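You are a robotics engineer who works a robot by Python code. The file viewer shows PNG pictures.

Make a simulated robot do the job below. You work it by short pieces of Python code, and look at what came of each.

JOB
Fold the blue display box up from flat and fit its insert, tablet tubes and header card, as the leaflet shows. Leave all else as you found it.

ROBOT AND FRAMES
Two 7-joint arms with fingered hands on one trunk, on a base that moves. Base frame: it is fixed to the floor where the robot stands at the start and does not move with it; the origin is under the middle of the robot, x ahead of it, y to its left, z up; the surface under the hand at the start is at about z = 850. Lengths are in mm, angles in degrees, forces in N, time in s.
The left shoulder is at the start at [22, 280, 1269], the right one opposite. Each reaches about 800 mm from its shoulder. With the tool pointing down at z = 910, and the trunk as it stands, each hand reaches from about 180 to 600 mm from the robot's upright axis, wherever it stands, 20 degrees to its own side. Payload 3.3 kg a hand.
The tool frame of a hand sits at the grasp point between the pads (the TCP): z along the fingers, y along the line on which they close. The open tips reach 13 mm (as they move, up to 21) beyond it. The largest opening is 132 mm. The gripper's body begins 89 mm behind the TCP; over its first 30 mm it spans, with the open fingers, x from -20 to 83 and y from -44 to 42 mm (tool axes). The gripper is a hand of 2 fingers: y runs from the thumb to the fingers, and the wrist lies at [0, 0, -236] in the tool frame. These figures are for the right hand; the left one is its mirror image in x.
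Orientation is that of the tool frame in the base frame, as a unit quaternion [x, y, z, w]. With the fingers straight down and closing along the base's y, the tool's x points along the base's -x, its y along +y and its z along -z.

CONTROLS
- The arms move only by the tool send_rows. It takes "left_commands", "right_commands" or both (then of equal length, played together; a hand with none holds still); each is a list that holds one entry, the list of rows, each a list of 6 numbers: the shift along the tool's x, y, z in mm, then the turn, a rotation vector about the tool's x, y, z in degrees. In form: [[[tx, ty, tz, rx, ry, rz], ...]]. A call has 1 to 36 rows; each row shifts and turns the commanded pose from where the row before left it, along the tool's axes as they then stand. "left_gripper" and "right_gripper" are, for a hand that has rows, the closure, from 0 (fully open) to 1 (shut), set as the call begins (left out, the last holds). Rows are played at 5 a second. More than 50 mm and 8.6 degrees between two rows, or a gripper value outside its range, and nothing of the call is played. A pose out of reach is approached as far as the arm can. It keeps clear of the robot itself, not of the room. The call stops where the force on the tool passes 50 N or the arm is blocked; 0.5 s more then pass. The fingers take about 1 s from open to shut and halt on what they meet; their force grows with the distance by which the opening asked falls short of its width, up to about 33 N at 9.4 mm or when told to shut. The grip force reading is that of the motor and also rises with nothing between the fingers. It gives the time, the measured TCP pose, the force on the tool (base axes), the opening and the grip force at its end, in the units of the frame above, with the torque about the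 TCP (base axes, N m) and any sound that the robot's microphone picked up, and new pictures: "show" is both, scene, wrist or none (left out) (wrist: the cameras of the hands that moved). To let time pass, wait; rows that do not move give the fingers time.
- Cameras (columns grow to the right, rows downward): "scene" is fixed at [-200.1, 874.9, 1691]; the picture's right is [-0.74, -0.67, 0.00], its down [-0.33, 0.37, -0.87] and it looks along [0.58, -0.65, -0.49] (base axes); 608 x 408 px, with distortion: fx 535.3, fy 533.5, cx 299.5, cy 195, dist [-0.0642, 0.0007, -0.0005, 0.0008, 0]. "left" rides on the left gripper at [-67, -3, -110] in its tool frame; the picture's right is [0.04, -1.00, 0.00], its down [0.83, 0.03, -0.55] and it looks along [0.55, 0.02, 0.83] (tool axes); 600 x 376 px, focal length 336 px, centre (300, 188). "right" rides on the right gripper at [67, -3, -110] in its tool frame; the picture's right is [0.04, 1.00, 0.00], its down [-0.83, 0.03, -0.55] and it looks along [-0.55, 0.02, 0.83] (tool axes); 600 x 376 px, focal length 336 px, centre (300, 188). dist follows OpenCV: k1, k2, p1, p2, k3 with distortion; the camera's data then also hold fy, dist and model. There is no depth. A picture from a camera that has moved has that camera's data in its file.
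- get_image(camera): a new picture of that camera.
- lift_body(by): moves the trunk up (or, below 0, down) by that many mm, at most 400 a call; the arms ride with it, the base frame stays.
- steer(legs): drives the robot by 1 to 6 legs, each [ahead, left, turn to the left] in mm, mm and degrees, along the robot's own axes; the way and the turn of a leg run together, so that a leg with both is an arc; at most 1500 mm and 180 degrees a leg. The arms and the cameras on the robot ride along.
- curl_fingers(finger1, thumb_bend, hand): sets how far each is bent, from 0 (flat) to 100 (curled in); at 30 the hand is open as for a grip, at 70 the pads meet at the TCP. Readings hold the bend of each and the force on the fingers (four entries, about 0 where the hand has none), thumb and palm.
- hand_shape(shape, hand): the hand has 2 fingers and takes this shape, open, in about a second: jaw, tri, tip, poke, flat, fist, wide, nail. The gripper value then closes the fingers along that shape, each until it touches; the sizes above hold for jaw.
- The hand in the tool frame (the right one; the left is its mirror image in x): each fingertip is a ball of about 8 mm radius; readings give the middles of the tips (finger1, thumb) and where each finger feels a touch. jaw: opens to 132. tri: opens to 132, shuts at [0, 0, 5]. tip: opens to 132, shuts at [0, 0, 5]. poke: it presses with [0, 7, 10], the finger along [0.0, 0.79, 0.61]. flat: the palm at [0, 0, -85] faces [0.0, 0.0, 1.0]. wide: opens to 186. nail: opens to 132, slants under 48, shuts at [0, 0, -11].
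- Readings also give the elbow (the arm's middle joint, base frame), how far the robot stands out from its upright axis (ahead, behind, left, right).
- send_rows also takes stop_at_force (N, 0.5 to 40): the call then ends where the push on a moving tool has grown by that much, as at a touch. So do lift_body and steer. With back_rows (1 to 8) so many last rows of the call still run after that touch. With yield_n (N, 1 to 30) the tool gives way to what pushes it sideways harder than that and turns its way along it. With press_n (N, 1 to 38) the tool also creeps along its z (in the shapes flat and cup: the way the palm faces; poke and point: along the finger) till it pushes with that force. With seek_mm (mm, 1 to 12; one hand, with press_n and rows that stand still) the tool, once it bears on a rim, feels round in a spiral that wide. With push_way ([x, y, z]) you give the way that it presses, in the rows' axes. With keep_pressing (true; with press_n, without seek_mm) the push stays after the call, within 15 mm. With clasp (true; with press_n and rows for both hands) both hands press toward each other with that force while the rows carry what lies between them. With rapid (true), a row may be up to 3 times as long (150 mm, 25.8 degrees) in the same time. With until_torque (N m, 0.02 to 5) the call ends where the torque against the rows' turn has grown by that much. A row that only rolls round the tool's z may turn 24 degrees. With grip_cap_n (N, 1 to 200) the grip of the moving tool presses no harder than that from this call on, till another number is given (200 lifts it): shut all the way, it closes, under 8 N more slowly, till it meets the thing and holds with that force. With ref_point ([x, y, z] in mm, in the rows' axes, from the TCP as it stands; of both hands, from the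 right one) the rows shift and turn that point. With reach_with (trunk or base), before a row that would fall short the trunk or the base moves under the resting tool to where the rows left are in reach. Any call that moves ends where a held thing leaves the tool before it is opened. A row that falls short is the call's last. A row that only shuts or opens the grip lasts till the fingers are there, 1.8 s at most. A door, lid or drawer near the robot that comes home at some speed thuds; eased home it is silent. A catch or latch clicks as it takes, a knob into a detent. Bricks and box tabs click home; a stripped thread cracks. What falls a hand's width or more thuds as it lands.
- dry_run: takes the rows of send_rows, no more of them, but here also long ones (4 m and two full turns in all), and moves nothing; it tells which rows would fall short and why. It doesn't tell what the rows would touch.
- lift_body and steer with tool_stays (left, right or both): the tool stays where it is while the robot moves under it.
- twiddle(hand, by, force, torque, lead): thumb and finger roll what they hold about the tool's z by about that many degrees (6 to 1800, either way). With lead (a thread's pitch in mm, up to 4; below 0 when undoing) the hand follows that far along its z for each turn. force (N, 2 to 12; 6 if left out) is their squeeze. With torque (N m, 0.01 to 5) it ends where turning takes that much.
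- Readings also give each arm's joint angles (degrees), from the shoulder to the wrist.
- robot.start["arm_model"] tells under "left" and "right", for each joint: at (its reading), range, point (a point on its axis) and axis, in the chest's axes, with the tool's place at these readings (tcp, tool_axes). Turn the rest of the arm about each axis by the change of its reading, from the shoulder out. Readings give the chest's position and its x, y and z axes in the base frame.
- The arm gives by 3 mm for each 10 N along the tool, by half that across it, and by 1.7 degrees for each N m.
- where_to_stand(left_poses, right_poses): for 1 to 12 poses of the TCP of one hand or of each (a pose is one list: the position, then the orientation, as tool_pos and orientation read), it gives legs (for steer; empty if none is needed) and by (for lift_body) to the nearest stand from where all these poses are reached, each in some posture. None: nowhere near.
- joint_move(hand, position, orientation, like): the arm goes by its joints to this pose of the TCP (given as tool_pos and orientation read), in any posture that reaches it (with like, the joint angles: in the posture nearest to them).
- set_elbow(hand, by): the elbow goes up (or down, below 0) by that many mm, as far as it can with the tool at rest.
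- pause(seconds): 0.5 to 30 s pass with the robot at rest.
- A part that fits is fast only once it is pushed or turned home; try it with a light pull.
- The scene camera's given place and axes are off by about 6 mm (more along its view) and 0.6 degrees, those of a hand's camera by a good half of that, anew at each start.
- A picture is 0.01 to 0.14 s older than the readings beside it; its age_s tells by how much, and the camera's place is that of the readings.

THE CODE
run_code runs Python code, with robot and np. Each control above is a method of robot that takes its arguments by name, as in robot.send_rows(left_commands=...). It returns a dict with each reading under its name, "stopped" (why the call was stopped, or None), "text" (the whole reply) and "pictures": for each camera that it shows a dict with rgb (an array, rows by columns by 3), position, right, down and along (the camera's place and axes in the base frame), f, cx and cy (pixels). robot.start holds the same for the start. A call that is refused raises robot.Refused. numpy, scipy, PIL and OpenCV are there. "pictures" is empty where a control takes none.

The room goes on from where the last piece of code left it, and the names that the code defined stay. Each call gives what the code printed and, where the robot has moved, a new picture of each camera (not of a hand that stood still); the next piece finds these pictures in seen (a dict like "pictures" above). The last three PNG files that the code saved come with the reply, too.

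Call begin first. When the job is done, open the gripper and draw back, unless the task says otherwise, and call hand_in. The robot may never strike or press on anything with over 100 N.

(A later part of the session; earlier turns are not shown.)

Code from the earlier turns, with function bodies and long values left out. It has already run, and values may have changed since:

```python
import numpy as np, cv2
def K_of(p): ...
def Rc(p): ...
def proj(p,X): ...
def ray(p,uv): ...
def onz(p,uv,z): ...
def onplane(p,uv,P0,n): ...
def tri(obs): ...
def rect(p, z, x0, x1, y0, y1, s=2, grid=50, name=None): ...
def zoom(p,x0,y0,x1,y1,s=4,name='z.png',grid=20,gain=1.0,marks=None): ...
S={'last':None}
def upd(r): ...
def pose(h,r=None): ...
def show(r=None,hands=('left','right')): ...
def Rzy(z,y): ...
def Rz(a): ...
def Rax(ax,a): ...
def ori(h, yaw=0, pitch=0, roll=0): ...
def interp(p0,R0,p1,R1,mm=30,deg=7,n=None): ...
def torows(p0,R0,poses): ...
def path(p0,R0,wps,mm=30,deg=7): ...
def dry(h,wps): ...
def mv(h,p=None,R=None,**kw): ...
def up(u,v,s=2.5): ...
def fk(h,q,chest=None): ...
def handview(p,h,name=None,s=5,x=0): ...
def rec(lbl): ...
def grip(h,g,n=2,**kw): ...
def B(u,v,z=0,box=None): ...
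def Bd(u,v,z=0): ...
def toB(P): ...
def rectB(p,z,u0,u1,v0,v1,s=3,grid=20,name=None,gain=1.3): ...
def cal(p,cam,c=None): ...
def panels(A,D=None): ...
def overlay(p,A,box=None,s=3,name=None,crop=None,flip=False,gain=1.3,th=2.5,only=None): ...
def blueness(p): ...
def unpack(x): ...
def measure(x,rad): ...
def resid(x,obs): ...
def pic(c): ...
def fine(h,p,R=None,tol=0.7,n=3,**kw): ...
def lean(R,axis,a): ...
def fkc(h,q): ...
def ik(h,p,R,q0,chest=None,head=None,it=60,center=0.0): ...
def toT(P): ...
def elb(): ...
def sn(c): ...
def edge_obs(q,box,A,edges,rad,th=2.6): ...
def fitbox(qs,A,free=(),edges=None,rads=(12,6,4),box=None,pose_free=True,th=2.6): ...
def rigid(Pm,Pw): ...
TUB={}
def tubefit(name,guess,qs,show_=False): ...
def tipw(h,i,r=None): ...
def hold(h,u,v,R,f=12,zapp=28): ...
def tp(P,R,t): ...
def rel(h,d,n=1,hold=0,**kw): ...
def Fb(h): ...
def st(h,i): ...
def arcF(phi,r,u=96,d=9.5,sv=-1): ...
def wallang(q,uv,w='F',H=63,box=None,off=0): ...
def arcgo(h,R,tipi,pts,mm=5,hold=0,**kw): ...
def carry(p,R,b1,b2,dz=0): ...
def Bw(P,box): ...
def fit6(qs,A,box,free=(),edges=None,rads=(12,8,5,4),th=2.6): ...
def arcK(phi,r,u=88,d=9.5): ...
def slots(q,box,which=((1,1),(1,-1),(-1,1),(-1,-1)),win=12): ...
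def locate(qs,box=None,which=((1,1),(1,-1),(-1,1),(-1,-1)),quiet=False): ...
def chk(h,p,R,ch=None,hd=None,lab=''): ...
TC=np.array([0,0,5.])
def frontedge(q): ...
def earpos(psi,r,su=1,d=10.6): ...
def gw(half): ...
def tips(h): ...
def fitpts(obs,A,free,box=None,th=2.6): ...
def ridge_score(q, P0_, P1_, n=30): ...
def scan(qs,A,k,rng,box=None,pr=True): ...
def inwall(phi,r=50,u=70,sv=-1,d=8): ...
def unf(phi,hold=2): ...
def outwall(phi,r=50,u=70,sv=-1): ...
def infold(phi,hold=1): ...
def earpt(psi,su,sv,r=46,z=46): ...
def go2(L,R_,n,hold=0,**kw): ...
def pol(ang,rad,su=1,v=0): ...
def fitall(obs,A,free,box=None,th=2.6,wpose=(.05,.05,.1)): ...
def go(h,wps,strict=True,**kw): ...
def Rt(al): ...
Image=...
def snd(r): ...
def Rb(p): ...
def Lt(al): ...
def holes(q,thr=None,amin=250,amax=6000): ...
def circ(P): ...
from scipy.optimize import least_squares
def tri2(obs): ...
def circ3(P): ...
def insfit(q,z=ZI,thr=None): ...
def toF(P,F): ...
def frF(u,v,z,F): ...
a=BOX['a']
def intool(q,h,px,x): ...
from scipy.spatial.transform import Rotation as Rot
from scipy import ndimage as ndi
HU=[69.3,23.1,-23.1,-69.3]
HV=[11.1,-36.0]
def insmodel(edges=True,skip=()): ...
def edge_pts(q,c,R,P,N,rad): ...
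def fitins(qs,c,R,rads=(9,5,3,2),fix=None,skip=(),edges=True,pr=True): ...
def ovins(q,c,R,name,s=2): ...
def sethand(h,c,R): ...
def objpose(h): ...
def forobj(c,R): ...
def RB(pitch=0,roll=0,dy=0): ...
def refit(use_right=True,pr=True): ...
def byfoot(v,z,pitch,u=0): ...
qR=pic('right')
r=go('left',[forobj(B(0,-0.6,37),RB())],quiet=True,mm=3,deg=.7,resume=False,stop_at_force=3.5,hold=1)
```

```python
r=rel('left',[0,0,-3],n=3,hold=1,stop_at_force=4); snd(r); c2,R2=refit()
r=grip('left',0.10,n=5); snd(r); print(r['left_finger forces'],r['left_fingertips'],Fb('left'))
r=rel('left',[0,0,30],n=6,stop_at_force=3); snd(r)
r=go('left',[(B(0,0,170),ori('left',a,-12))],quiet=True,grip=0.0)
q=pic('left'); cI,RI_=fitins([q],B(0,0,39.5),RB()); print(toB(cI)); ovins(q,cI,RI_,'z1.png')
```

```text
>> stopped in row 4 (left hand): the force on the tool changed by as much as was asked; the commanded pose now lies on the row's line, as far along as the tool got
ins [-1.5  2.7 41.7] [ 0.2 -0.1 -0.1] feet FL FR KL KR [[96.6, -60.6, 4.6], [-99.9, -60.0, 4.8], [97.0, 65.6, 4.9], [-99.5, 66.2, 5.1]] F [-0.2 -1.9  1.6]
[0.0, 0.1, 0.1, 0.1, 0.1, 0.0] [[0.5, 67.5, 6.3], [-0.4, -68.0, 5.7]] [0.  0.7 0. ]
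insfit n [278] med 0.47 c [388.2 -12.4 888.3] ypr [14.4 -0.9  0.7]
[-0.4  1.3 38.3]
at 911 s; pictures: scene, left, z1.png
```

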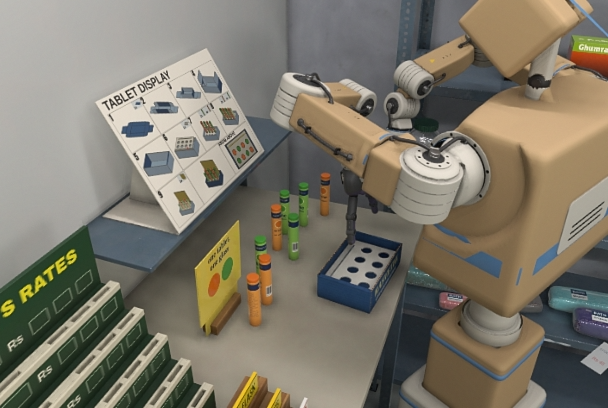

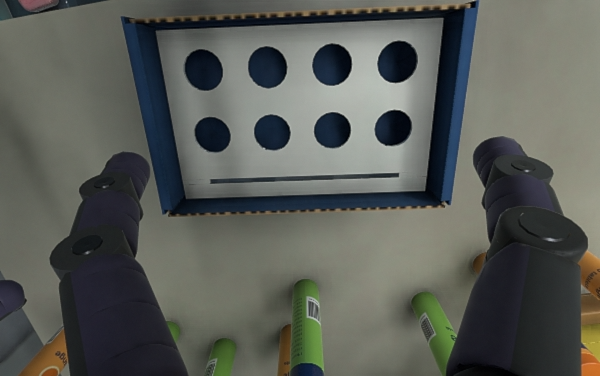

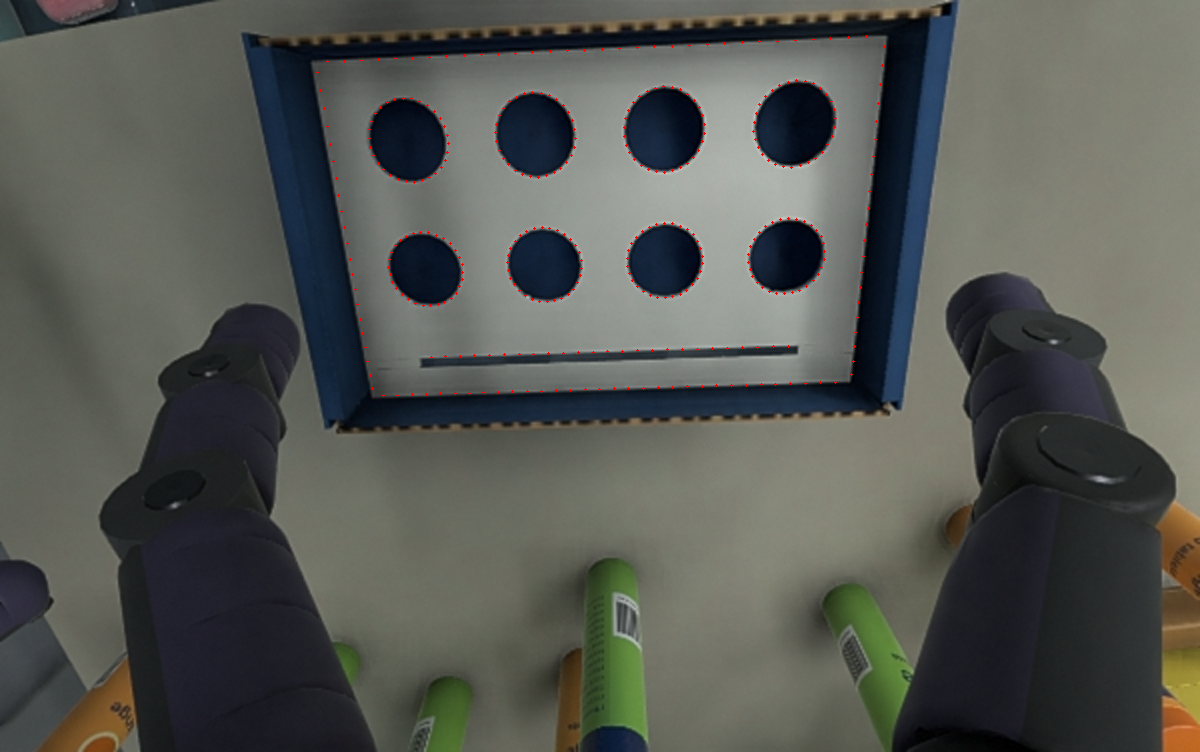

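```python
INS={'c':np.r_[cI[:2],850.],'a':float(RI_.as_euler('ZYX',degrees=True)[0])}
r=go('left',[(np.array([420,90,1060]),ori('left',-10,12))],quiet=True,grip=0.0); elb(); t1=pic('left')
r=go('left',[(np.array([430,190,1070]),ori('left',-20,10))],quiet=True); elb(); t2=pic('left')
r=go('left',[(np.array([470,-20,1060]),ori('left',-25,12))],quiet=True); elb(); t3=pic('left')
print(TUB)
for i,t in enumerate((t1,t2,t3)): zoom(t,0,0,600,376,s=2,name=f'z{i+1}.png',grid=50)
```

```text
elbows T: L [ 463.6  127.4 1426.8] R [ 149.6 -463.1 1393.7] base [49.6, -30.6, -7.7] chest [58.7, -30.4, 1329.6]
  elbows T: L [ 464.8  245.8 1420.2] R [ 149.6 -463.1 1393.7] base [49.6, -30.6, -7.7] chest [58.8, -29.8, 1328.4]
  elbows T: L [ 433.3   45.1 1410.6] R [ 154.6 -464.4 1394.3] base [49.6, -30.6, -7.7] chest [58.1, -31.3, 1326.2]
{'o1': array([ 665.8, -196.3,  852. ]), 'g1': array([ 666.3, -114. ,  852. ]), 'g2': array([675.7, -45.6, 852. ]), 'o2': array([637.9,  29.4, 852. ]), 'g3': array([575. ,  30.4, 852. ]), 'g4': array([563.8, 158.2, 852. ]), 'o3': array([503.3, 208.6, 852. ])}
at 917 s; pictures: scene, left, z1.png, z2.png, z3.png
```

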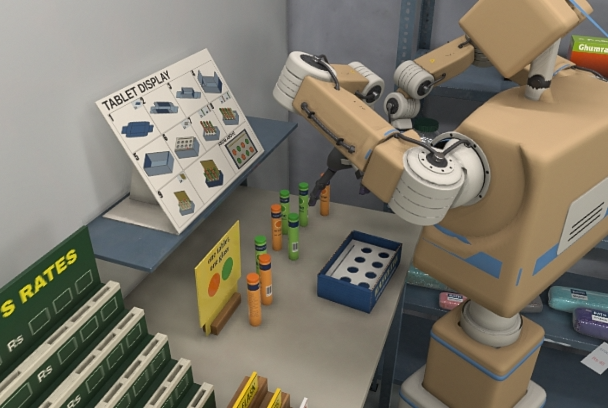

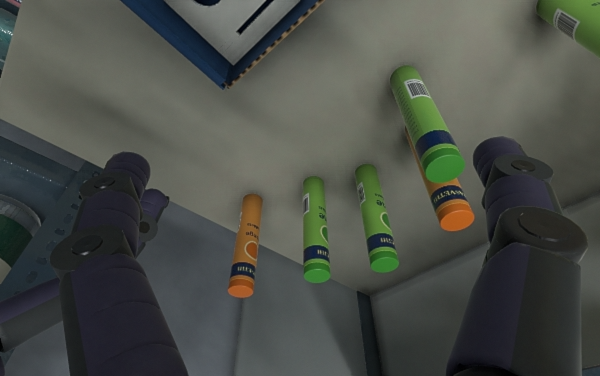

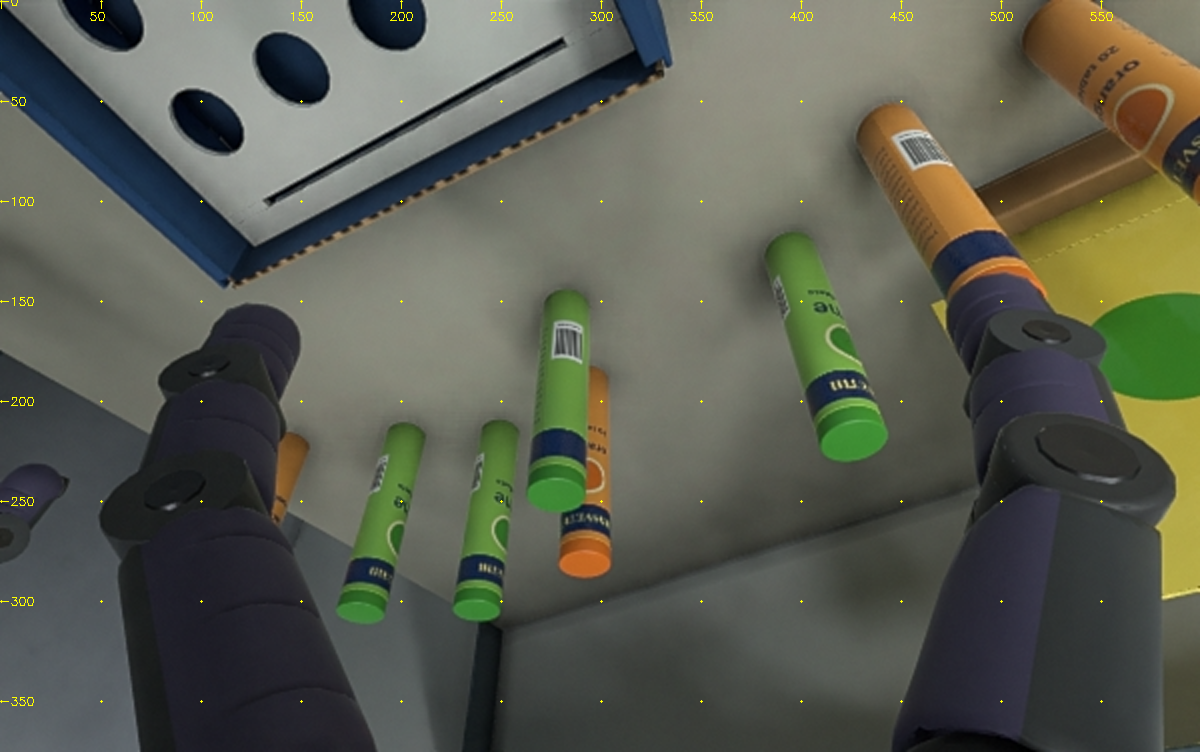

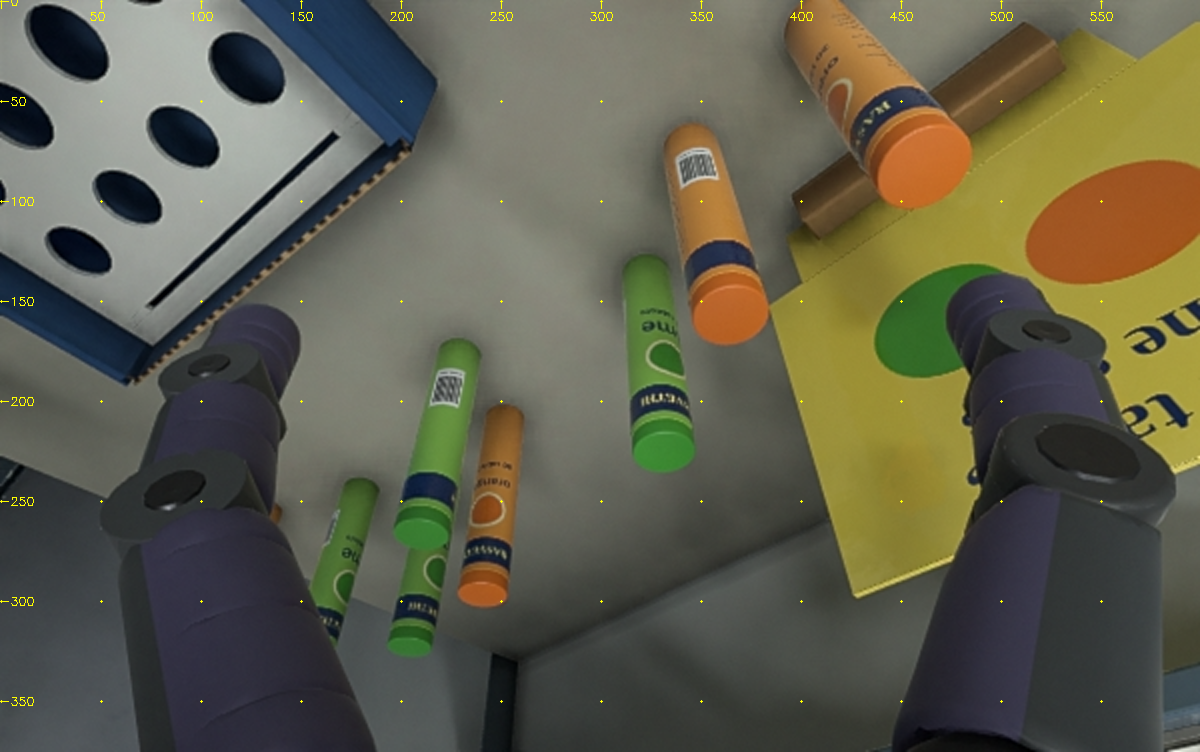

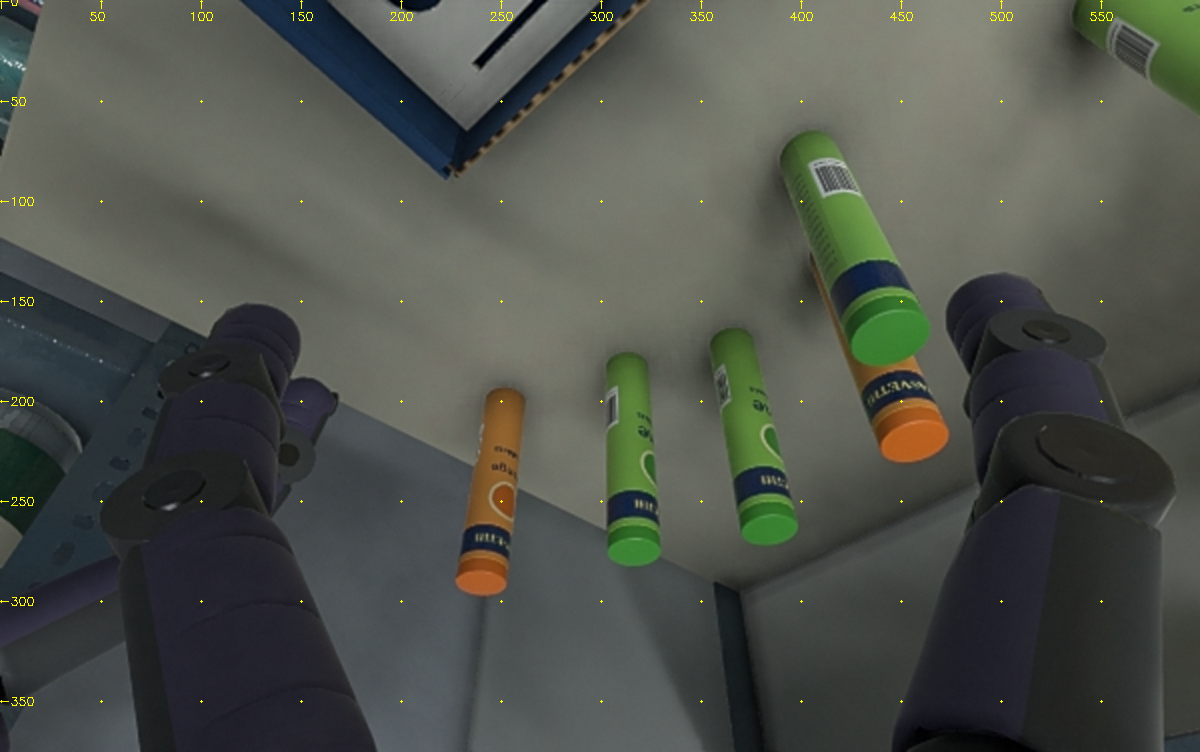

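```python
caps={'o3':[(t2,(364,156))],'o4':[(t2,(461,82))],'g4':[(t1,(426,219)),(t2,(331.5,225))],'g3':[(t1,(277.5,246.5)),(t2,(210.5,266)),(t3,(444,168))],
'o2':[(t1,(292,281)),(t2,(241.5,296)),(t3,(456,219.5))],'g2':[(t1,(238,304.5)),(t2,(204.5,323)),(t3,(384,264))],'g1':[(t1,(180,306)),(t3,(317,275.5))],'o1':[(t3,(240.5,291))]}
for k,o in caps.items():
    if len(o)>1: X,e=tri2(o); print(k,X.round(1),round(e,1))
def tubepts(q,b,d,r,L,rc):
    # silhouette samples: 3D point, tangent, outward dir
    C=np.array(q['position']); w=C-b; w=w-d*(w@d); D=np.linalg.norm(w); e1=w/D; e2=np.cross(d,e1); out=[]
    for s in np.r_[np.arange(5,L-42,4.),L-7,L-3]:
        rr=r if s<L-20 else rc; ca=min(rr/D,.99); sa=np.sqrt(1-ca*ca)
        for sg in (-1,1):
            n=ca*e1+sg*sa*e2; out.append((b+d*s+rr*n,d,n,0))
    for t in np.radians(np.arange(-60,61,12)):
        n=np.cos(t)*e1+np.sin(t)*e2; tg=np.cross(d,n)
        out.append((b+r*n,tg,n-d,1)); n2=-n; out.append((b+d*L+rc*n2,tg,n2+d,2))
    return out
def tubeness(q,col):
    im=q['rgb'].astype(float); R_,G_,B_=im[...,0],im[...,1],im[...,2]; Sx=im.sum(2)+25
    return ((R_-G_*.75-B_*.25) if col=='o' else (G_-R_*.6-B_*.4))/Sx*300
TR,TL,TRC=13.0,134.,13.0
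def tube_obs(q,b,d,col,rad,r,L,rc,use=(0,1,2),smin=0,smax=999):
    g=q.setdefault('tn'+col,tubeness(q,col)); out=[]; s=np.arange(-rad-2,rad+2.01,.25)
    for k,(X,T,N,ty) in enumerate(tubepts(q,b,d,r,L,rc)):
        if ty not in use or not(smin-.01<=(X-b)@d<=smax): continue
        uv,u2,u3=proj(q,np.array([X,X+.5*T,X+.5*N]))
        if not np.isfinite(uv).all(): continue
        t=u2-uv; t/=np.linalg.norm(t); n=np.array([t[1],-t[0]]); n*=np.sign((u3-uv)@n)
        pp=uv+s[:,None]*n
        if pp.min()<1 or pp[:,0].max()>g.shape[1]-2 or pp[:,1].max()>g.shape[0]-2: continue
        pr=ndi.map_coordinates(g,pp[:,::-1].T,order=1); gr=-np.gradient(ndi.gaussian_filter1d(pr,2))*4
        i=5+int(np.argmax(gr[5:-5]))
        if gr[i]<4 or pr[max(i-8,0)]<14: continue
        lo=np.median(pr[i+6:i+14]) if i+7<len(s) else pr[-1]
        if lo>.6*pr[max(i-8,0)]: continue
        # refine on brightness/colour edge
        c3=np.stack([ndi.map_coordinates(q['rgb'][...,j].astype(float),pp[max(i-8,0):i+9,::-1].T,order=1) for j in range(3)],1)
        dv=c3[0]-c3[-1]; f=(c3-c3[-1])@dv/max(dv@dv,1); pos=s[max(i-8,0)]+.25*(np.clip(f,0,1).sum()-.5)
        out.append((k,uv+pos*n,n))
    return out
def fittube(qs,b,d=(0,0,1),col='o',free='xy',rads=(8,4,2.5),pr=True,use=(0,1,2),smin=0,smax=999,prior=None):
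    b=np.array(b,float); d=np.array(d,float); x=np.zeros(8); names='xyzabrLc'
    w=np.array([(0.01 if n in free else 100.) for n in names])
    if prior: 
        for n,v in prior.items(): w[names.index(n)]=v
    def un(x): return b+x[:3],Rot.from_rotvec(np.radians([x[3],x[4],0])).apply(d),TR+x[5],TL+x[6],TRC+x[7]
    def res(x,O):
        m=un(x); rr=[]
        for q,o in zip(qs,O):
            if o:
                T=tubepts(q,m[0],m[1],m[2],TL,m[4]); X=np.array([T[k][0]+(m[1]*x[6] if T[k][3]==2 else 0) for k,_,_ in o])
                rr+=list(np.sum((proj(q,X)-np.array([p for _,p,_ in o]))*np.array([n for _,_,n in o]),1))
        return np.r_[rr,x*w]
    for rad in rads:
        m=un(x); O=[]
        for q in qs:
            o=tube_obs(q,m[0],m[1],col,rad,m[2],TL,m[4],use,smin,smax); O.append(o)
        x=least_squares(res,x,args=(O,),loss='cauchy',f_scale=.6).x
    n=sum(map(len,O)); rr=res(x,O)[:n]; m=un(x)
    if pr: print('tube n',[len(o) for o in O],'med',round(float(np.median(np.abs(rr))),2) if n else None,'b',m[0].round(1),'tilt',np.degrees(m[1][:2]).round(1),'r,L,rc',np.round(m[2:],2))
    return m[0],m[1]
def ovtube(q,b,d,name=None,s=2,im=None):
    if im is None: im=cv2.resize(q['rgb'],None,fx=s,fy=s,interpolation=cv2.INTER_CUBIC)
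    for p in proj(q,np.array([t[0] for t in tubepts(q,np.array(b,float),np.array(d,float),TR,TL,TRC)])):
        if np.isfinite(p).all() and abs(p).max()<2000: cv2.circle(im,tuple(int(v) for v in ((p+.5)*s-.5).round()),1,(255,0,255),-1)
    if name: Image.fromarray(im).save(name)
    return im
T0={}
for k,o in caps.items():
    X=np.mean([onz(q,p,984) for q,p in o],0); X[2]=850; print(k,X.round(1),end=' ')
    T0[k]=fittube([t1,t2,t3],X,col=k[0],free='xyrLc',rads=(5,3,2.5))[0]
```

```text
g4 [561.8 161.8 982.6] 0.7
g3 [575.   32.2 980.4] 1.5
o2 [639.   30.5 979.7] 1.5
g2 [675.6 -41.8 981.2] 1.6
g1 [ 664.6 -107.8  981.1] 1.1
o3 [500.2 206.8 850. ] tube n [47, 70, 0] med 0.39 b [501.6 207.  850. ] tilt [-0.  0.] r,L,rc [ 13.1 134.1  13.3]
o4 [469.3 273.2 850. ] tube n [37, 50, 0] med 0.29 b [468.3 272.  850. ] tilt [-0.  0.] r,L,rc [ 13.1 137.8  12. ]
g4 [560.1 161.7 850. ] tube n [69, 70, 14] med 0.34 b [562.4 161.6 850. ] tilt [-0.  0.] r,L,rc [ 12.9 133.2  13.2]
g3 [571.1  33.5 850. ] tube n [70, 67, 63] med 0.68 b [574.9  32.4 850. ] tilt [0. 0.] r,L,rc [ 13.1 131.8  13. ]
o2 [632.9  32.1 850. ] tube n [42, 70, 38] med 0.48 b [638.6  30.4 850. ] tilt [-0.  0.] r,L,rc [ 13.4 132.4  13.1]
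g2 [671.4 -40.  850. ] tube n [70, 43, 66] med 0.59 b [675.2 -41.6 850. ] tilt [ 0. -0.] r,L,rc [ 13.  133.   12.9]
g1 [ 659.9 -105.2  850. ] tube n [70, 55, 69] med 0.55 b [ 664.5 -108.   850. ] tilt [ 0. -0.] r,L,rc [ 13.  131.6  12.6]
o1 [ 650.2 -190.5  850. ] tube n [26, 6, 70] med 0.34 b [ 654.4 -194.2  850. ] tilt [-0. -0.] r,L,rc [ 13.2 131.7  13.2]
at 917 s; pictures: none, as the robot has not moved
```

```python
TL=132.5; ZP=889.4
def holeP(j,i,z=ZP-850): return frF(HU[i],HV[j],z,INS)
GD=15 # grip depth below top
def gpose(h,b,yaw,pit,dz=0): return tp(np.array([b[0],b[1],850+TL-GD+dz]),ori(h,yaw,pit),TC)
for k,i,yaw in [('o3',0,-28),('g4',1,-25),('o4',2,5),('g3',3,-28)]:
    for dz in (0,80): chk('left',*gpose('left',T0[k],yaw,8,dz),lab=k)
    for dz in (3,80): chk('left',*gpose('left',holeP(0,i),a-45,8,dz),lab=' hole')
k='o3'
r=go('left',[(np.array([440,120,1060]),ori('left',-25,8)),gpose('left',T0[k],-28,8,50)],quiet=True,grip=0.67); elb()
q=pic('left'); b,d=fittube([q],T0[k],col=k[0],free='xy',rads=(6,3,2.5)); ovtube(q,b,d,'z1.png'); print(S['last']['left_fingertips'])
```

```text
o3 left [  99   42 -117  102  -61   -3   39] err 0.0 m 23 elbowT [ 481.  223. 1351.] wristT [ 518.   41. 1277.]
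o3 left [ 115   41 -122  107  -65    8   43] err 0.0 m 19 elbowT [ 469.  229. 1412.] wristT [ 505.   41. 1355.]
 hole left [ 103   13 -119  121  -60  -10   81] err 0.0 m 23 elbowT [ 461.   81. 1377.] wristT [ 359.  -61. 1280.]
 hole left [ 118   14 -117  126  -58    3   86] err 0.0 m 18 elbowT [ 442.   98. 1452.] wristT [ 347.  -50. 1356.]
g4 left [  97   27 -117   80  -61    5   37] err 0.0 m 23 elbowT [ 482.  149. 1347.] wristT [ 546.  -26. 1276.]
g4 left [ 111   27 -122   85  -63   15   41] err 0.0 m 21 elbowT [ 472.  155. 1408.] wristT [ 535.  -26. 1352.]
 hole left [ 102    5 -118  111  -60   -6   81] err 0.0 m 24 elbowT [ 444.   45. 1375.] wristT [ 349. -104. 1280.]
 hole left [ 117    6 -116  117  -58    6   85] err 0.0 m 26 elbowT [ 427.   60. 1448.] wristT [ 339.  -93. 1355.]
o4 left [ 101   52 -119  112  -65   -9   70] err 0.0 m 19 elbowT [ 469.  276. 1351.] wristT [ 505.   93. 1277.]
o4 left [ 119   51 -125  117  -70    3   75] err 0.0 m 14 elbowT [ 455.  282. 1411.] wristT [ 490.   93. 1356.]
 hole left [ 101   -2 -116  100  -60   -2   78] err 0.0 m 21 elbowT [ 424.   12. 1369.] wristT [ 339. -146. 1280.]
 hole left [ 116   -1 -115  105  -58   10   83] err 0.0 m 22 elbowT [ 409.   26. 1441.] wristT [ 329. -136. 1354.]
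g3 left [  94    2 -119   57  -61   14   39] err 0.0 m 23 elbowT [ 440.   31. 1335.] wristT [ 502. -149. 1273.]
g3 left [ 107    3 -122   64  -62   23   44] err 0.0 m 22 elbowT [ 435.   38. 1398.] wristT [ 491. -147. 1348.]
 hole left [  99  -10 -115   86  -62    3   74] err 0.0 m 13 elbowT [ 399.  -19. 1359.] wristT [ 330. -188. 1279.]
 hole left [ 114   -9 -114   92  -59   14   80] err 0.0 m 14 elbowT [ 387.   -7. 1430.] wristT [ 319. -179. 1352.]
  elbows T: L [ 476.1  229.  1390.5] R [ 153.4 -464.6 1396. ] base [49.6, -30.6, -7.7] chest [59.3, -28.5, 1330.6]
tube n [69] med 0.57 b [503.1 207.1 850. ] tilt [0. 0.] r,L,rc [ 13.  132.5  13. ]
[[-0.2, 29.1, 4.9], [0.4, -30.0, 4.1]]
at 919 s; pictures: scene, left, z1.png
```

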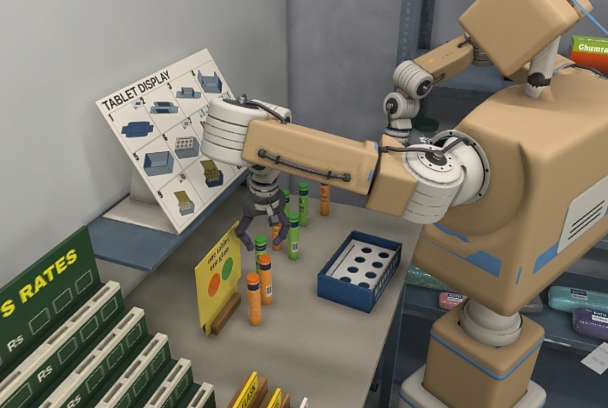

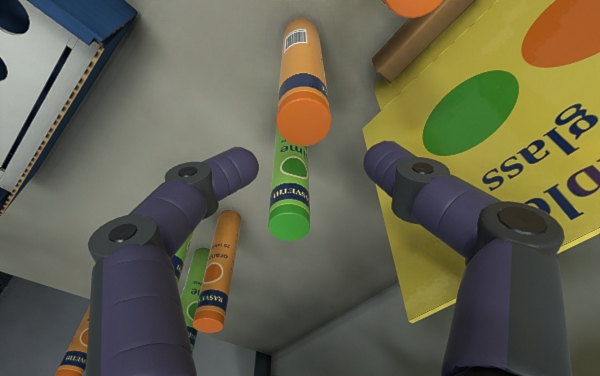

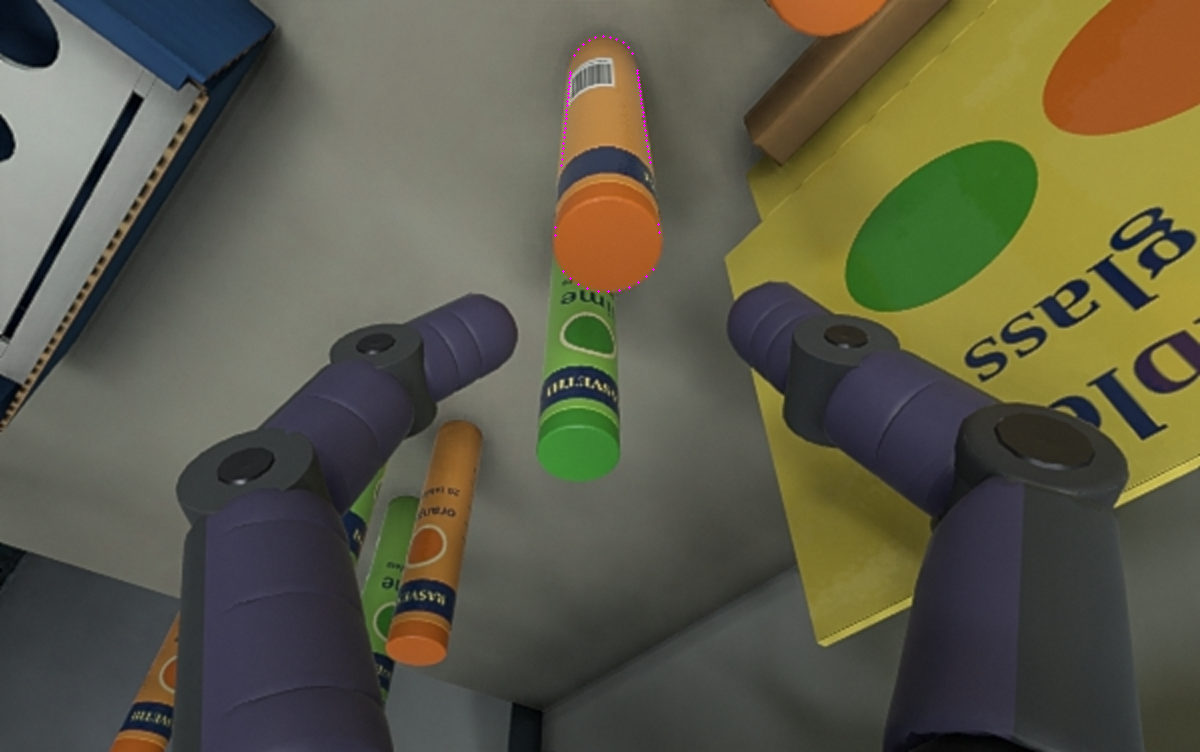

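```python
cT=q
print('top right',tri2([(t2,(428,299)),(q,(410,322.5))]),'shoulder right',tri2([(t2,(383.5,152)),(q,(363,128.5)),(t1,(465.5,151.5))]))
def picktube(h,b,col,yaw,pit,lift=85,cap=14):
    P=gpose(h,b,yaw,pit)
    r=go(h,[gpose(h,b,yaw,pit,22)],quiet=True,mm=10); 
    q=pic(h); b2,_=fittube([q],b,col=col,free='xy',rads=(6,3,2.5)); b=(b2*2+b)/3 if np.linalg.norm(b2-b)<5 else b
    P=gpose(h,b,yaw,pit)
    r=go(h,[P],quiet=True,mm=5,stop_at_force=3); snd(r)
    if r['stopped']: raise RuntimeError('touch on the way down')
    print('  err',fine(h,*P,tol=1.0,n=2))
    r=grip(h,1.0,n=6,grip_cap_n=cap); snd(r); print('  w',r[h+'_grip_width'],'ff',r[h+'_finger forces'],'tips',r[h+'_fingertips'],'touch',r.get(h+'_touch'),'F',r[h+'_force'])
    if not 18<r[h+'_grip_width']<32: raise RuntimeError('bad grip')
    sethand(h,np.array([b[0],b[1],850.]),Rot.identity()); 
    r=rel(h,[0,0,15],n=3); snd(r); 
    r=rel(h,[0,0,lift-15],n=4,hold=2); snd(r); print('  lifted F',r[h+'_mean force'] if h+'_mean force' in r else r[h+'_force'],'w',r[h+'_grip_width'])
    return b
b=picktube('left',(b+T0['o3'])/2,'o',-28,8)
q=pic('left'); bb,Rr=objpose('left'); print(bb); b2,d2=fittube([q],bb,Rr.apply([0,0,1]),col='o',free='xyzab',rads=(6,3,2.5),prior={'z':.3,'a':.1,'b':.1}); ovtube(q,b2,d2,'z1.png');
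```

```text
top right (array([ 570.2,  219.6, 1058.1]), np.float64(1.0290755571387535)) shoulder right (array([573.7, 220.9, 898.2]), np.float64(1.2647901696812482))
tube n [70] med 0.69 b [501.7 206.7 850. ] tilt [-0.  0.] r,L,rc [ 13.  132.5  13. ]
  err [ 0.6  1.3 -0.4]
  w 23.8 ff [11.6, 0.0, 0.0, 0.0, 12.0, 0.1] tips [[-0.4, 18.9, 5.8], [0.3, -20.3, 3.9]] touch [[1.1, 12.8, 4.5], [1.5, -13.7, 4.1]] F [-0.8, 0.8, 0.3]
  lifted F [-0.76, 0.06, -0.57] w 23.8
[501.9 206.7 934.6]
tube n [70] med 0.26 b [501.5 207.4 939.1] tilt [-0.8  1.3] r,L,rc [ 13.  132.5  13. ]
at 927 s; pictures: scene, left, z1.png
```

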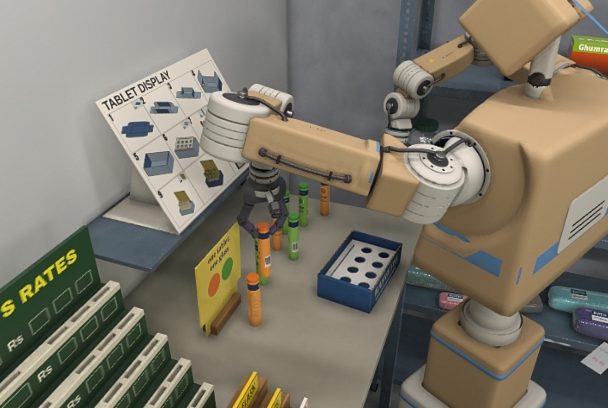

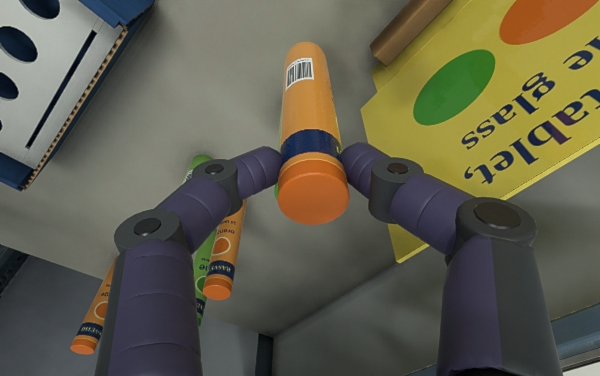

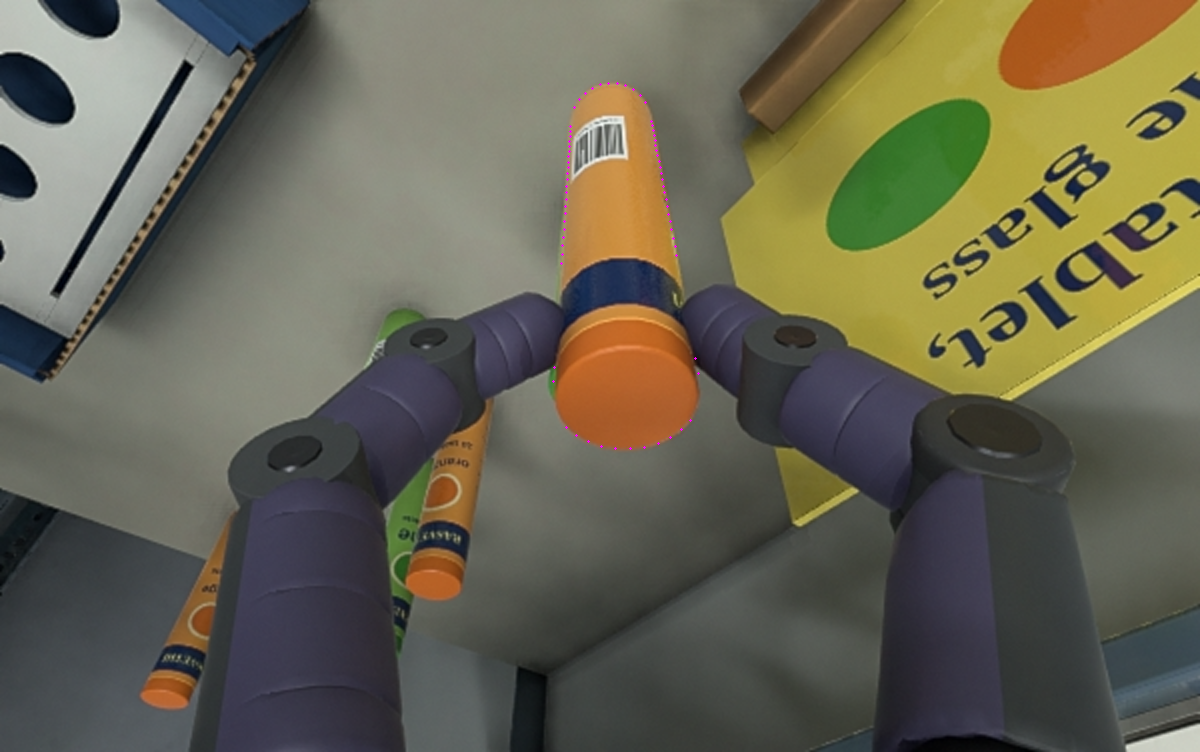

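```python
def edge_pts(q,c,R,P,N,rad,_f=edge_pts): 
    q2=dict(q); m=np.percentile(cv2.cvtColor(q['rgb'],cv2.COLOR_RGB2GRAY),97)
    q2['rgb']=np.clip(q['rgb'].astype(float)*max(1,190/m),0,255).astype(np.uint8); return _f(q2,c,R,P,N,rad)
FILLED=set()
def movecam(q,c_from,R_from,c_to,R_to):
    T=R_to*R_from.inv(); q2={k:v for k,v in q.items()}
    q2['position']=c_to+T.apply(np.array(q['position'])-c_from)
    for k in ('right','down','along'): q2[k]=T.apply(np.array(q[k]))
    return q2
def align(h,col,ji,ob=None,save=True,pr=False):
    qs=[pic(h)]+([pic(ob)] if ob else [])
    c0=np.r_[INS['c'][:2],ZP]; R0=Rot.from_euler('z',INS['a'],degrees=True)
    F=[fitins([q],c0,R0,rads=(7,4,2.5,2),fix=(2,3,4),skip=tuple(FILLED|{ji}),edges=False,pr=pr) for q in qs]
    INS['c']=np.r_[F[0][0][:2],850.]; INS['a']=float(F[0][1].as_euler('ZYX',degrees=True)[0])
    q2=[qs[0]]+[movecam(q,*f,*F[0]) for q,f in zip(qs[1:],F[1:])]
    bb,Rr=objpose(h); smin=max(0,ZP-bb[2]+3)
    b,d=fittube(q2,bb,Rr.apply([0,0,1]),col=col,free='xyzab',rads=(7,3,2.5),prior={'z':.3,'a':.1,'b':.1},pr=pr,smin=smin)
    sethand(h,b,Rot.align_vectors([d],[[0,0,1]])[0])
    off=toF(b,INS)-np.array([HU[ji[1]],HV[ji[0]]]); t=np.radians(INS['a'])
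    print(f'  off(u,v) {off.round(1)} z {b[2]-ZP:.1f} tilt(u,v) {np.degrees([-np.sin(t)*d[0]+np.cos(t)*d[1],np.cos(t)*d[0]+np.sin(t)*d[1]]).round(1)} INS {INS["c"][:2].round(1)} {INS["a"]:.1f} camdiff {(F[-1][0]-F[0][0])[:2].round(1)}')
    if save:
        ims=[]
        for q in q2:
            s=5; uv=proj(q,b[None]+d*15)[0]; x0=int(np.clip(uv[0]-55,0,490)); y0=int(np.clip(uv[1]-50,0,266))
            im=cv2.resize(q['rgb'],None,fx=s,fy=s,interpolation=cv2.INTER_CUBIC); im=np.clip(255*(im/255.)**(1/1.4),0,255).astype(np.uint8); im=ovtube(q,b,d,s=s,im=im)
            for p in proj(q,np.array([holeP(*ji)+14.35*np.array([np.cos(t),np.sin(t),0]) for t in np.radians(np.arange(0,360,12))])): cv2.circle(im,tuple(int(v) for v in ((p+.5)*s-.5).round()),2,(255,0,0),-1)
            ims.append(im[y0*s:(y0+110)*s,x0*s:(x0+110)*s])
        Image.fromarray(np.hstack(ims)).save('al.png')
    return b,d,off
def tubeto(h,P,yaw=None):
    # hand pose that puts tube bottom at P, upright, (optionally turning about the vertical to the tool yaw)
    p,Rh=pose(h); b,Ro=objpose(h); d=Ro.apply([0,0,1]); R2=Rot.align_vectors([[0,0,1]],[d])[0]*Rh
    if yaw is not None:
        y=R2.apply([0,1,0]); y0=ori(h,yaw,0).apply([0,1,0]); dy=np.arctan2(y[0]*y0[1]-y[1]*y0[0],y[0]*y0[0]+y[1]*y0[1]); R2=Rot.from_euler('z',dy)*R2
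    return np.array(P)-R2.apply(S['obj'][0]),R2
sethand('left',(bb+b2)/2,Rot.align_vectors([(d2+[0,0,1])/2],[[0,0,1]])[0])
r=go('left',[tubeto('left',holeP(0,0,85),a-45),tubeto('left',holeP(0,0,52),a-45)],quiet=True,mm=16,resume=False); snd(r)
b,d,off=align('left','o',(0,0),'right',pr=True)
```

```text
insfit n [173] med 0.46 c [390.7 -13.  889.4] ypr [14.5  0.  -0. ]
insfit n [227] med 0.43 c [387.3  -6.4 889.4] ypr [14.2 -0.   0. ]
tube n [60, 56] med 0.53 b [384.2  57.9 898.6] tilt [ 0.8 -0.6] r,L,rc [ 13.  132.5  13. ]
  off(u,v) [0.9 0.3] z 9.2 tilt(u,v) [-0.8  0.7] INS [390.7 -13. ] 14.5 camdiff [-3.4  6.6]
at 931 s; pictures: scene, left, al.png
```

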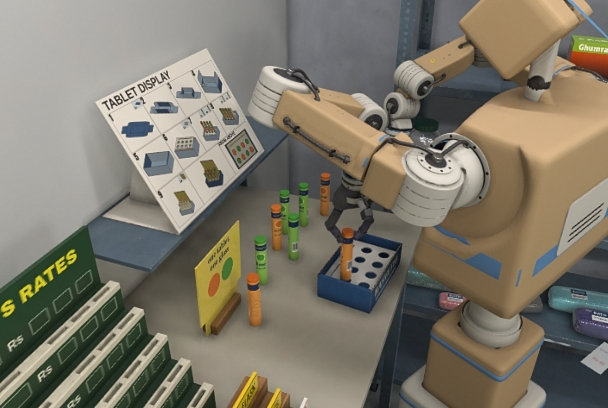

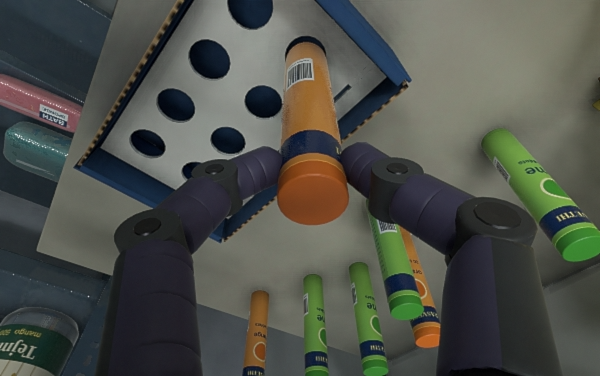

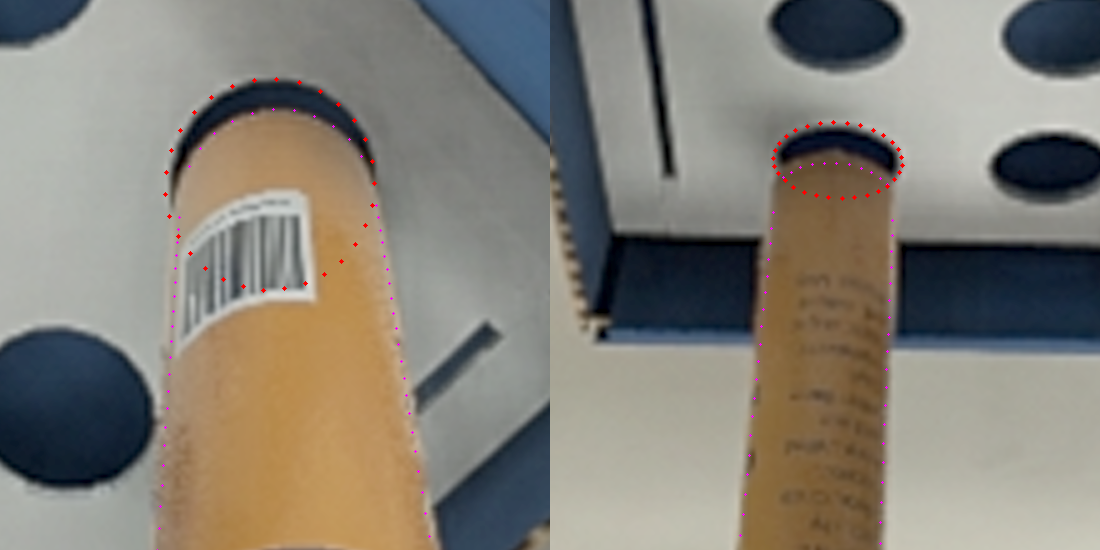

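```python
def tz(h): return objpose(h)[0][2]-ZP
def toff(h,ji): return (toF(objpose(h)[0],INS)-np.array([HU[ji[1]],HV[ji[0]]])).round(1)
ji=(0,0); h='left'
P=tubeto(h,holeP(*ji,z=ZP-850+5)); print(fine(h,*P,tol=.6,n=3),toff(h,ji),tz(h))
r=go(h,[tubeto(h,holeP(*ji,z=ZP-850-8))],quiet=True,mm=2,stop_at_force=2.5,resume=False); snd(r); print(toff(h,ji),tz(h),Fb(h))
b,d,off=align('left','o',ji,'right')
```

```text
[-0.6 -0.4  0.5] [-0.7 -0.6] 5.5367186631220875
[0.4 1.9] -8.963889097121523 [0.1 1.1 0.3]
  off(u,v) [0.9 0.8] z -9.1 tilt(u,v) [-0. -0.] INS [390.3 -13. ] 14.4 camdiff [-3.   6.4]
at 934 s; pictures: scene, left, al.png
```

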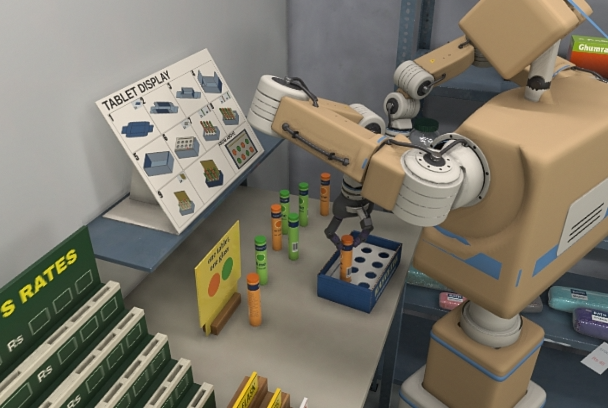

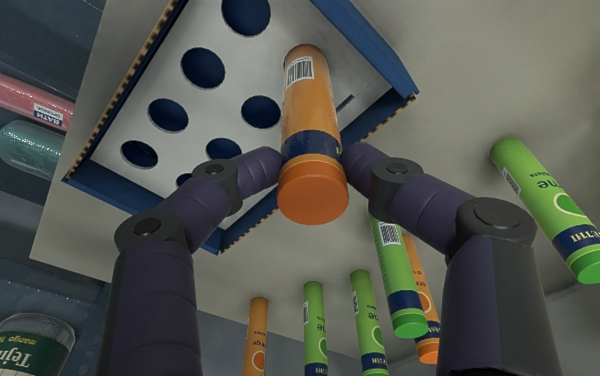

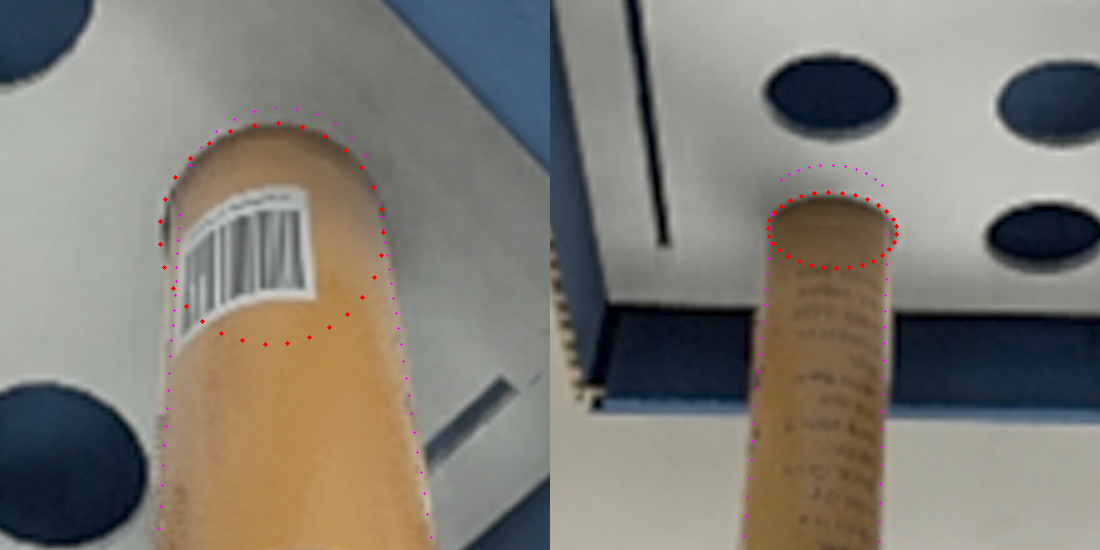

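```python
def seat(h,ji,gopen=0.71,up=55):
    r=go(h,[tubeto(h,holeP(*ji,z=-3))],quiet=True,mm=3,stop_at_force=3,resume=False); print('  seat: stop',bool(r['stopped']),'off',toff(h,ji),'z',round(objpose(h)[0][2]-850,1),'F',Fb(h))
    if objpose(h)[0][2]-850>10: raise RuntimeError('stopped high')
    r=grip(h,gopen,n=3); snd(r)
    r=rel(h,[0,0,30],n=5,stop_at_force=3); snd(r); r=rel(h,[0,0,up-30],n=1); snd(r); FILLED.add(ji)
seat('left',(0,0))
qR=pic('right'); b,d=fittube([qR],holeP(0,0,2.6),col='o',free='xyab',smin=45,use=(0,)); Image.fromarray(qR['rgb']).save('z1.png')
```

```text
seat: stop True off [0.  0.6] z 2.7 F [0.9 0.3 0.6]
tube n [27] med 0.74 b [382.7  59.  852.6] tilt [ 1.3 -6.8] r,L,rc [ 13.  132.5  13. ]
at 940 s; pictures: scene, left, z1.png
```

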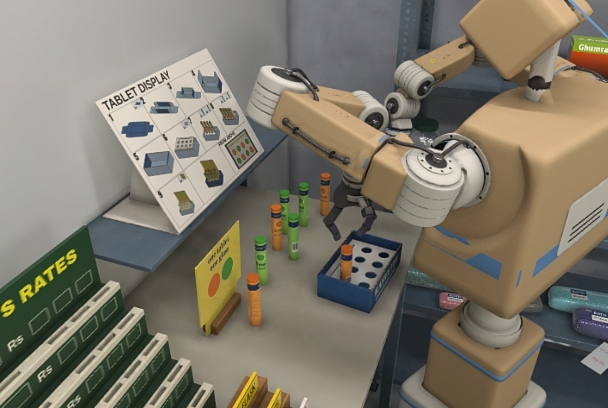

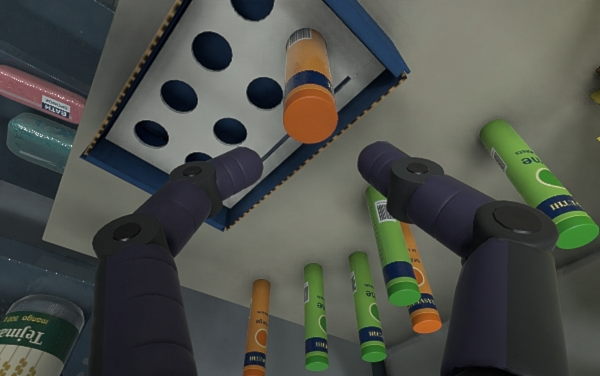

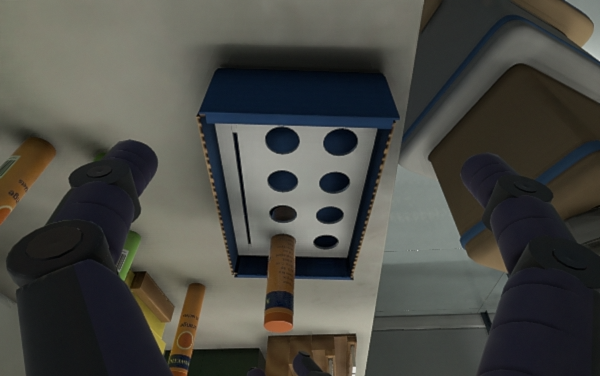

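```python
def fetch(h,k,yaw,pit,via=(),lift=85):
    r=go(h,list(via)+[gpose(h,T0[k],yaw,pit,55)],quiet=True,grip=0.67); elb()
    q=pic(h); b,d=fittube([q],T0[k],col=k[0],free='xy',rads=(7,3,2.5))
    if np.linalg.norm(b-T0[k])>7: ovtube(q,b,d,'z1.png'); raise RuntimeError('tube not where expected')
    b=picktube(h,(b+T0[k])/2,k[0],yaw,pit,lift)
    q=pic(h); bb,Rr=objpose(h); b2,d2=fittube([q],bb,Rr.apply([0,0,1]),col=k[0],free='xyzab',rads=(6,3,2.5),prior={'z':.3,'a':.1,'b':.1})
    sethand(h,(bb+b2)/2,Rot.align_vectors([(d2+[0,0,1])/2],[[0,0,1]])[0])
def enter(h,col,ji,ob,tries=3):
    for it in range(tries):
        b,d,off=align(h,col,ji,ob)
        if np.abs(off).max()>3.5 or abs(d[:2]).max()>.04:
            fine(h,*tubeto(h,holeP(*ji,z=ZP-850+9)),tol=.8,n=2); b,d,off=align(h,col,ji,ob)
        fine(h,*tubeto(h,holeP(*ji,z=ZP-850+5)),tol=.6,n=3); print('  pre',toff(h,ji),round(tz(h),1))
        r=go(h,[tubeto(h,holeP(*ji,z=ZP-850-9))],quiet=True,mm=2,stop_at_force=2.5,resume=False); print('  in: stop',bool(r['stopped']),toff(h,ji),round(tz(h),1),Fb(h))
        if not r['stopped']:
            b,d,off=align(h,col,ji,ob)
            if np.abs(off).max()<2.6 and b[2]-ZP<-4: return True
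            return False
        align(h,col,ji,ob); rel(h,[0,0,8],n=2)
    return False
chk('left',*gpose('left',T0['g4'],20,10,0)); chk('left',*gpose('left',T0['g4'],20,10,85))
fetch('left','g4',20,10,via=[(np.array([470,110,1050]),ori('left',0,10))])
r=go('left',[tubeto('left',frF(60,130,85,INS),0),tubeto('left',frF(HU[1],75,85,INS),a-45),tubeto('left',holeP(0,1,85),a-45),tubeto('left',holeP(0,1,50),a-45)],quiet=True,mm=16,resume=False); snd(r)
ok=enter('left','g',(0,1),'right'); print(ok)
if ok: seat('left',(0,1))
```

```text
left [  99   21 -121   80  -64    2   87] err 0.0 m 20 elbowT [ 476.  122. 1353.] wristT [ 525.  -55. 1274.]
 left [ 113   21 -125   86  -66   13   91] err 0.0 m 18 elbowT [ 462.  128. 1420.] wristT [ 513.  -55. 1355.]
  elbows T: L [ 470.   130.2 1394.4] R [ 151.6 -463.5 1391.2] base [49.6, -30.6, -7.7] chest [58.0, -30.5, 1324.6]
tube n [62] med 0.51 b [561.9 160.4 850. ] tilt [-0.  0.] r,L,rc [ 13.  132.5  13. ]
tube n [63] med 0.55 b [563.  161.3 850. ] tilt [-0.  0.] r,L,rc [ 13.  132.5  13. ]
  err [-1.2 -1.3 -0.4]
  w 21.8 ff [12.5, 0.0, 0.0, 0.0, 12.3, 0.0] tips [[-0.2, 17.5, 5.2], [0.1, -18.9, 3.9]] touch [[1.0, 13.0, 4.9], [1.2, -14.4, 4.0]] F [1.0, -1.0, 0.0]
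  lifted F [-0.58, 0.56, -0.33] w 21.8
tube n [62] med 0.28 b [562.3 161.1 936.8] tilt [-0.1  0.7] r,L,rc [ 13.  132.5  13. ]
  off(u,v) [-0.3 -0.5] z 8.7 tilt(u,v) [0.1 0.7] INS [390.3 -13.6] 14.4 camdiff [-2.7  6.5]
  pre [1.2 0.3] 5.7
  in: stop False [0.3 1.3] -10.0 [-0.8  0.7 -1.5]
  off(u,v) [-0.3  1.5] z -12.1 tilt(u,v) [ 0.5 -0.3] INS [390.3 -14.5] 14.4 camdiff [-2.4  7.5]
True
  seat: stop True off [-1.6  1.3] z 3.8 F [-0.8 -0.5 -0.2]
at 966 s; pictures: scene, left, al.png
```

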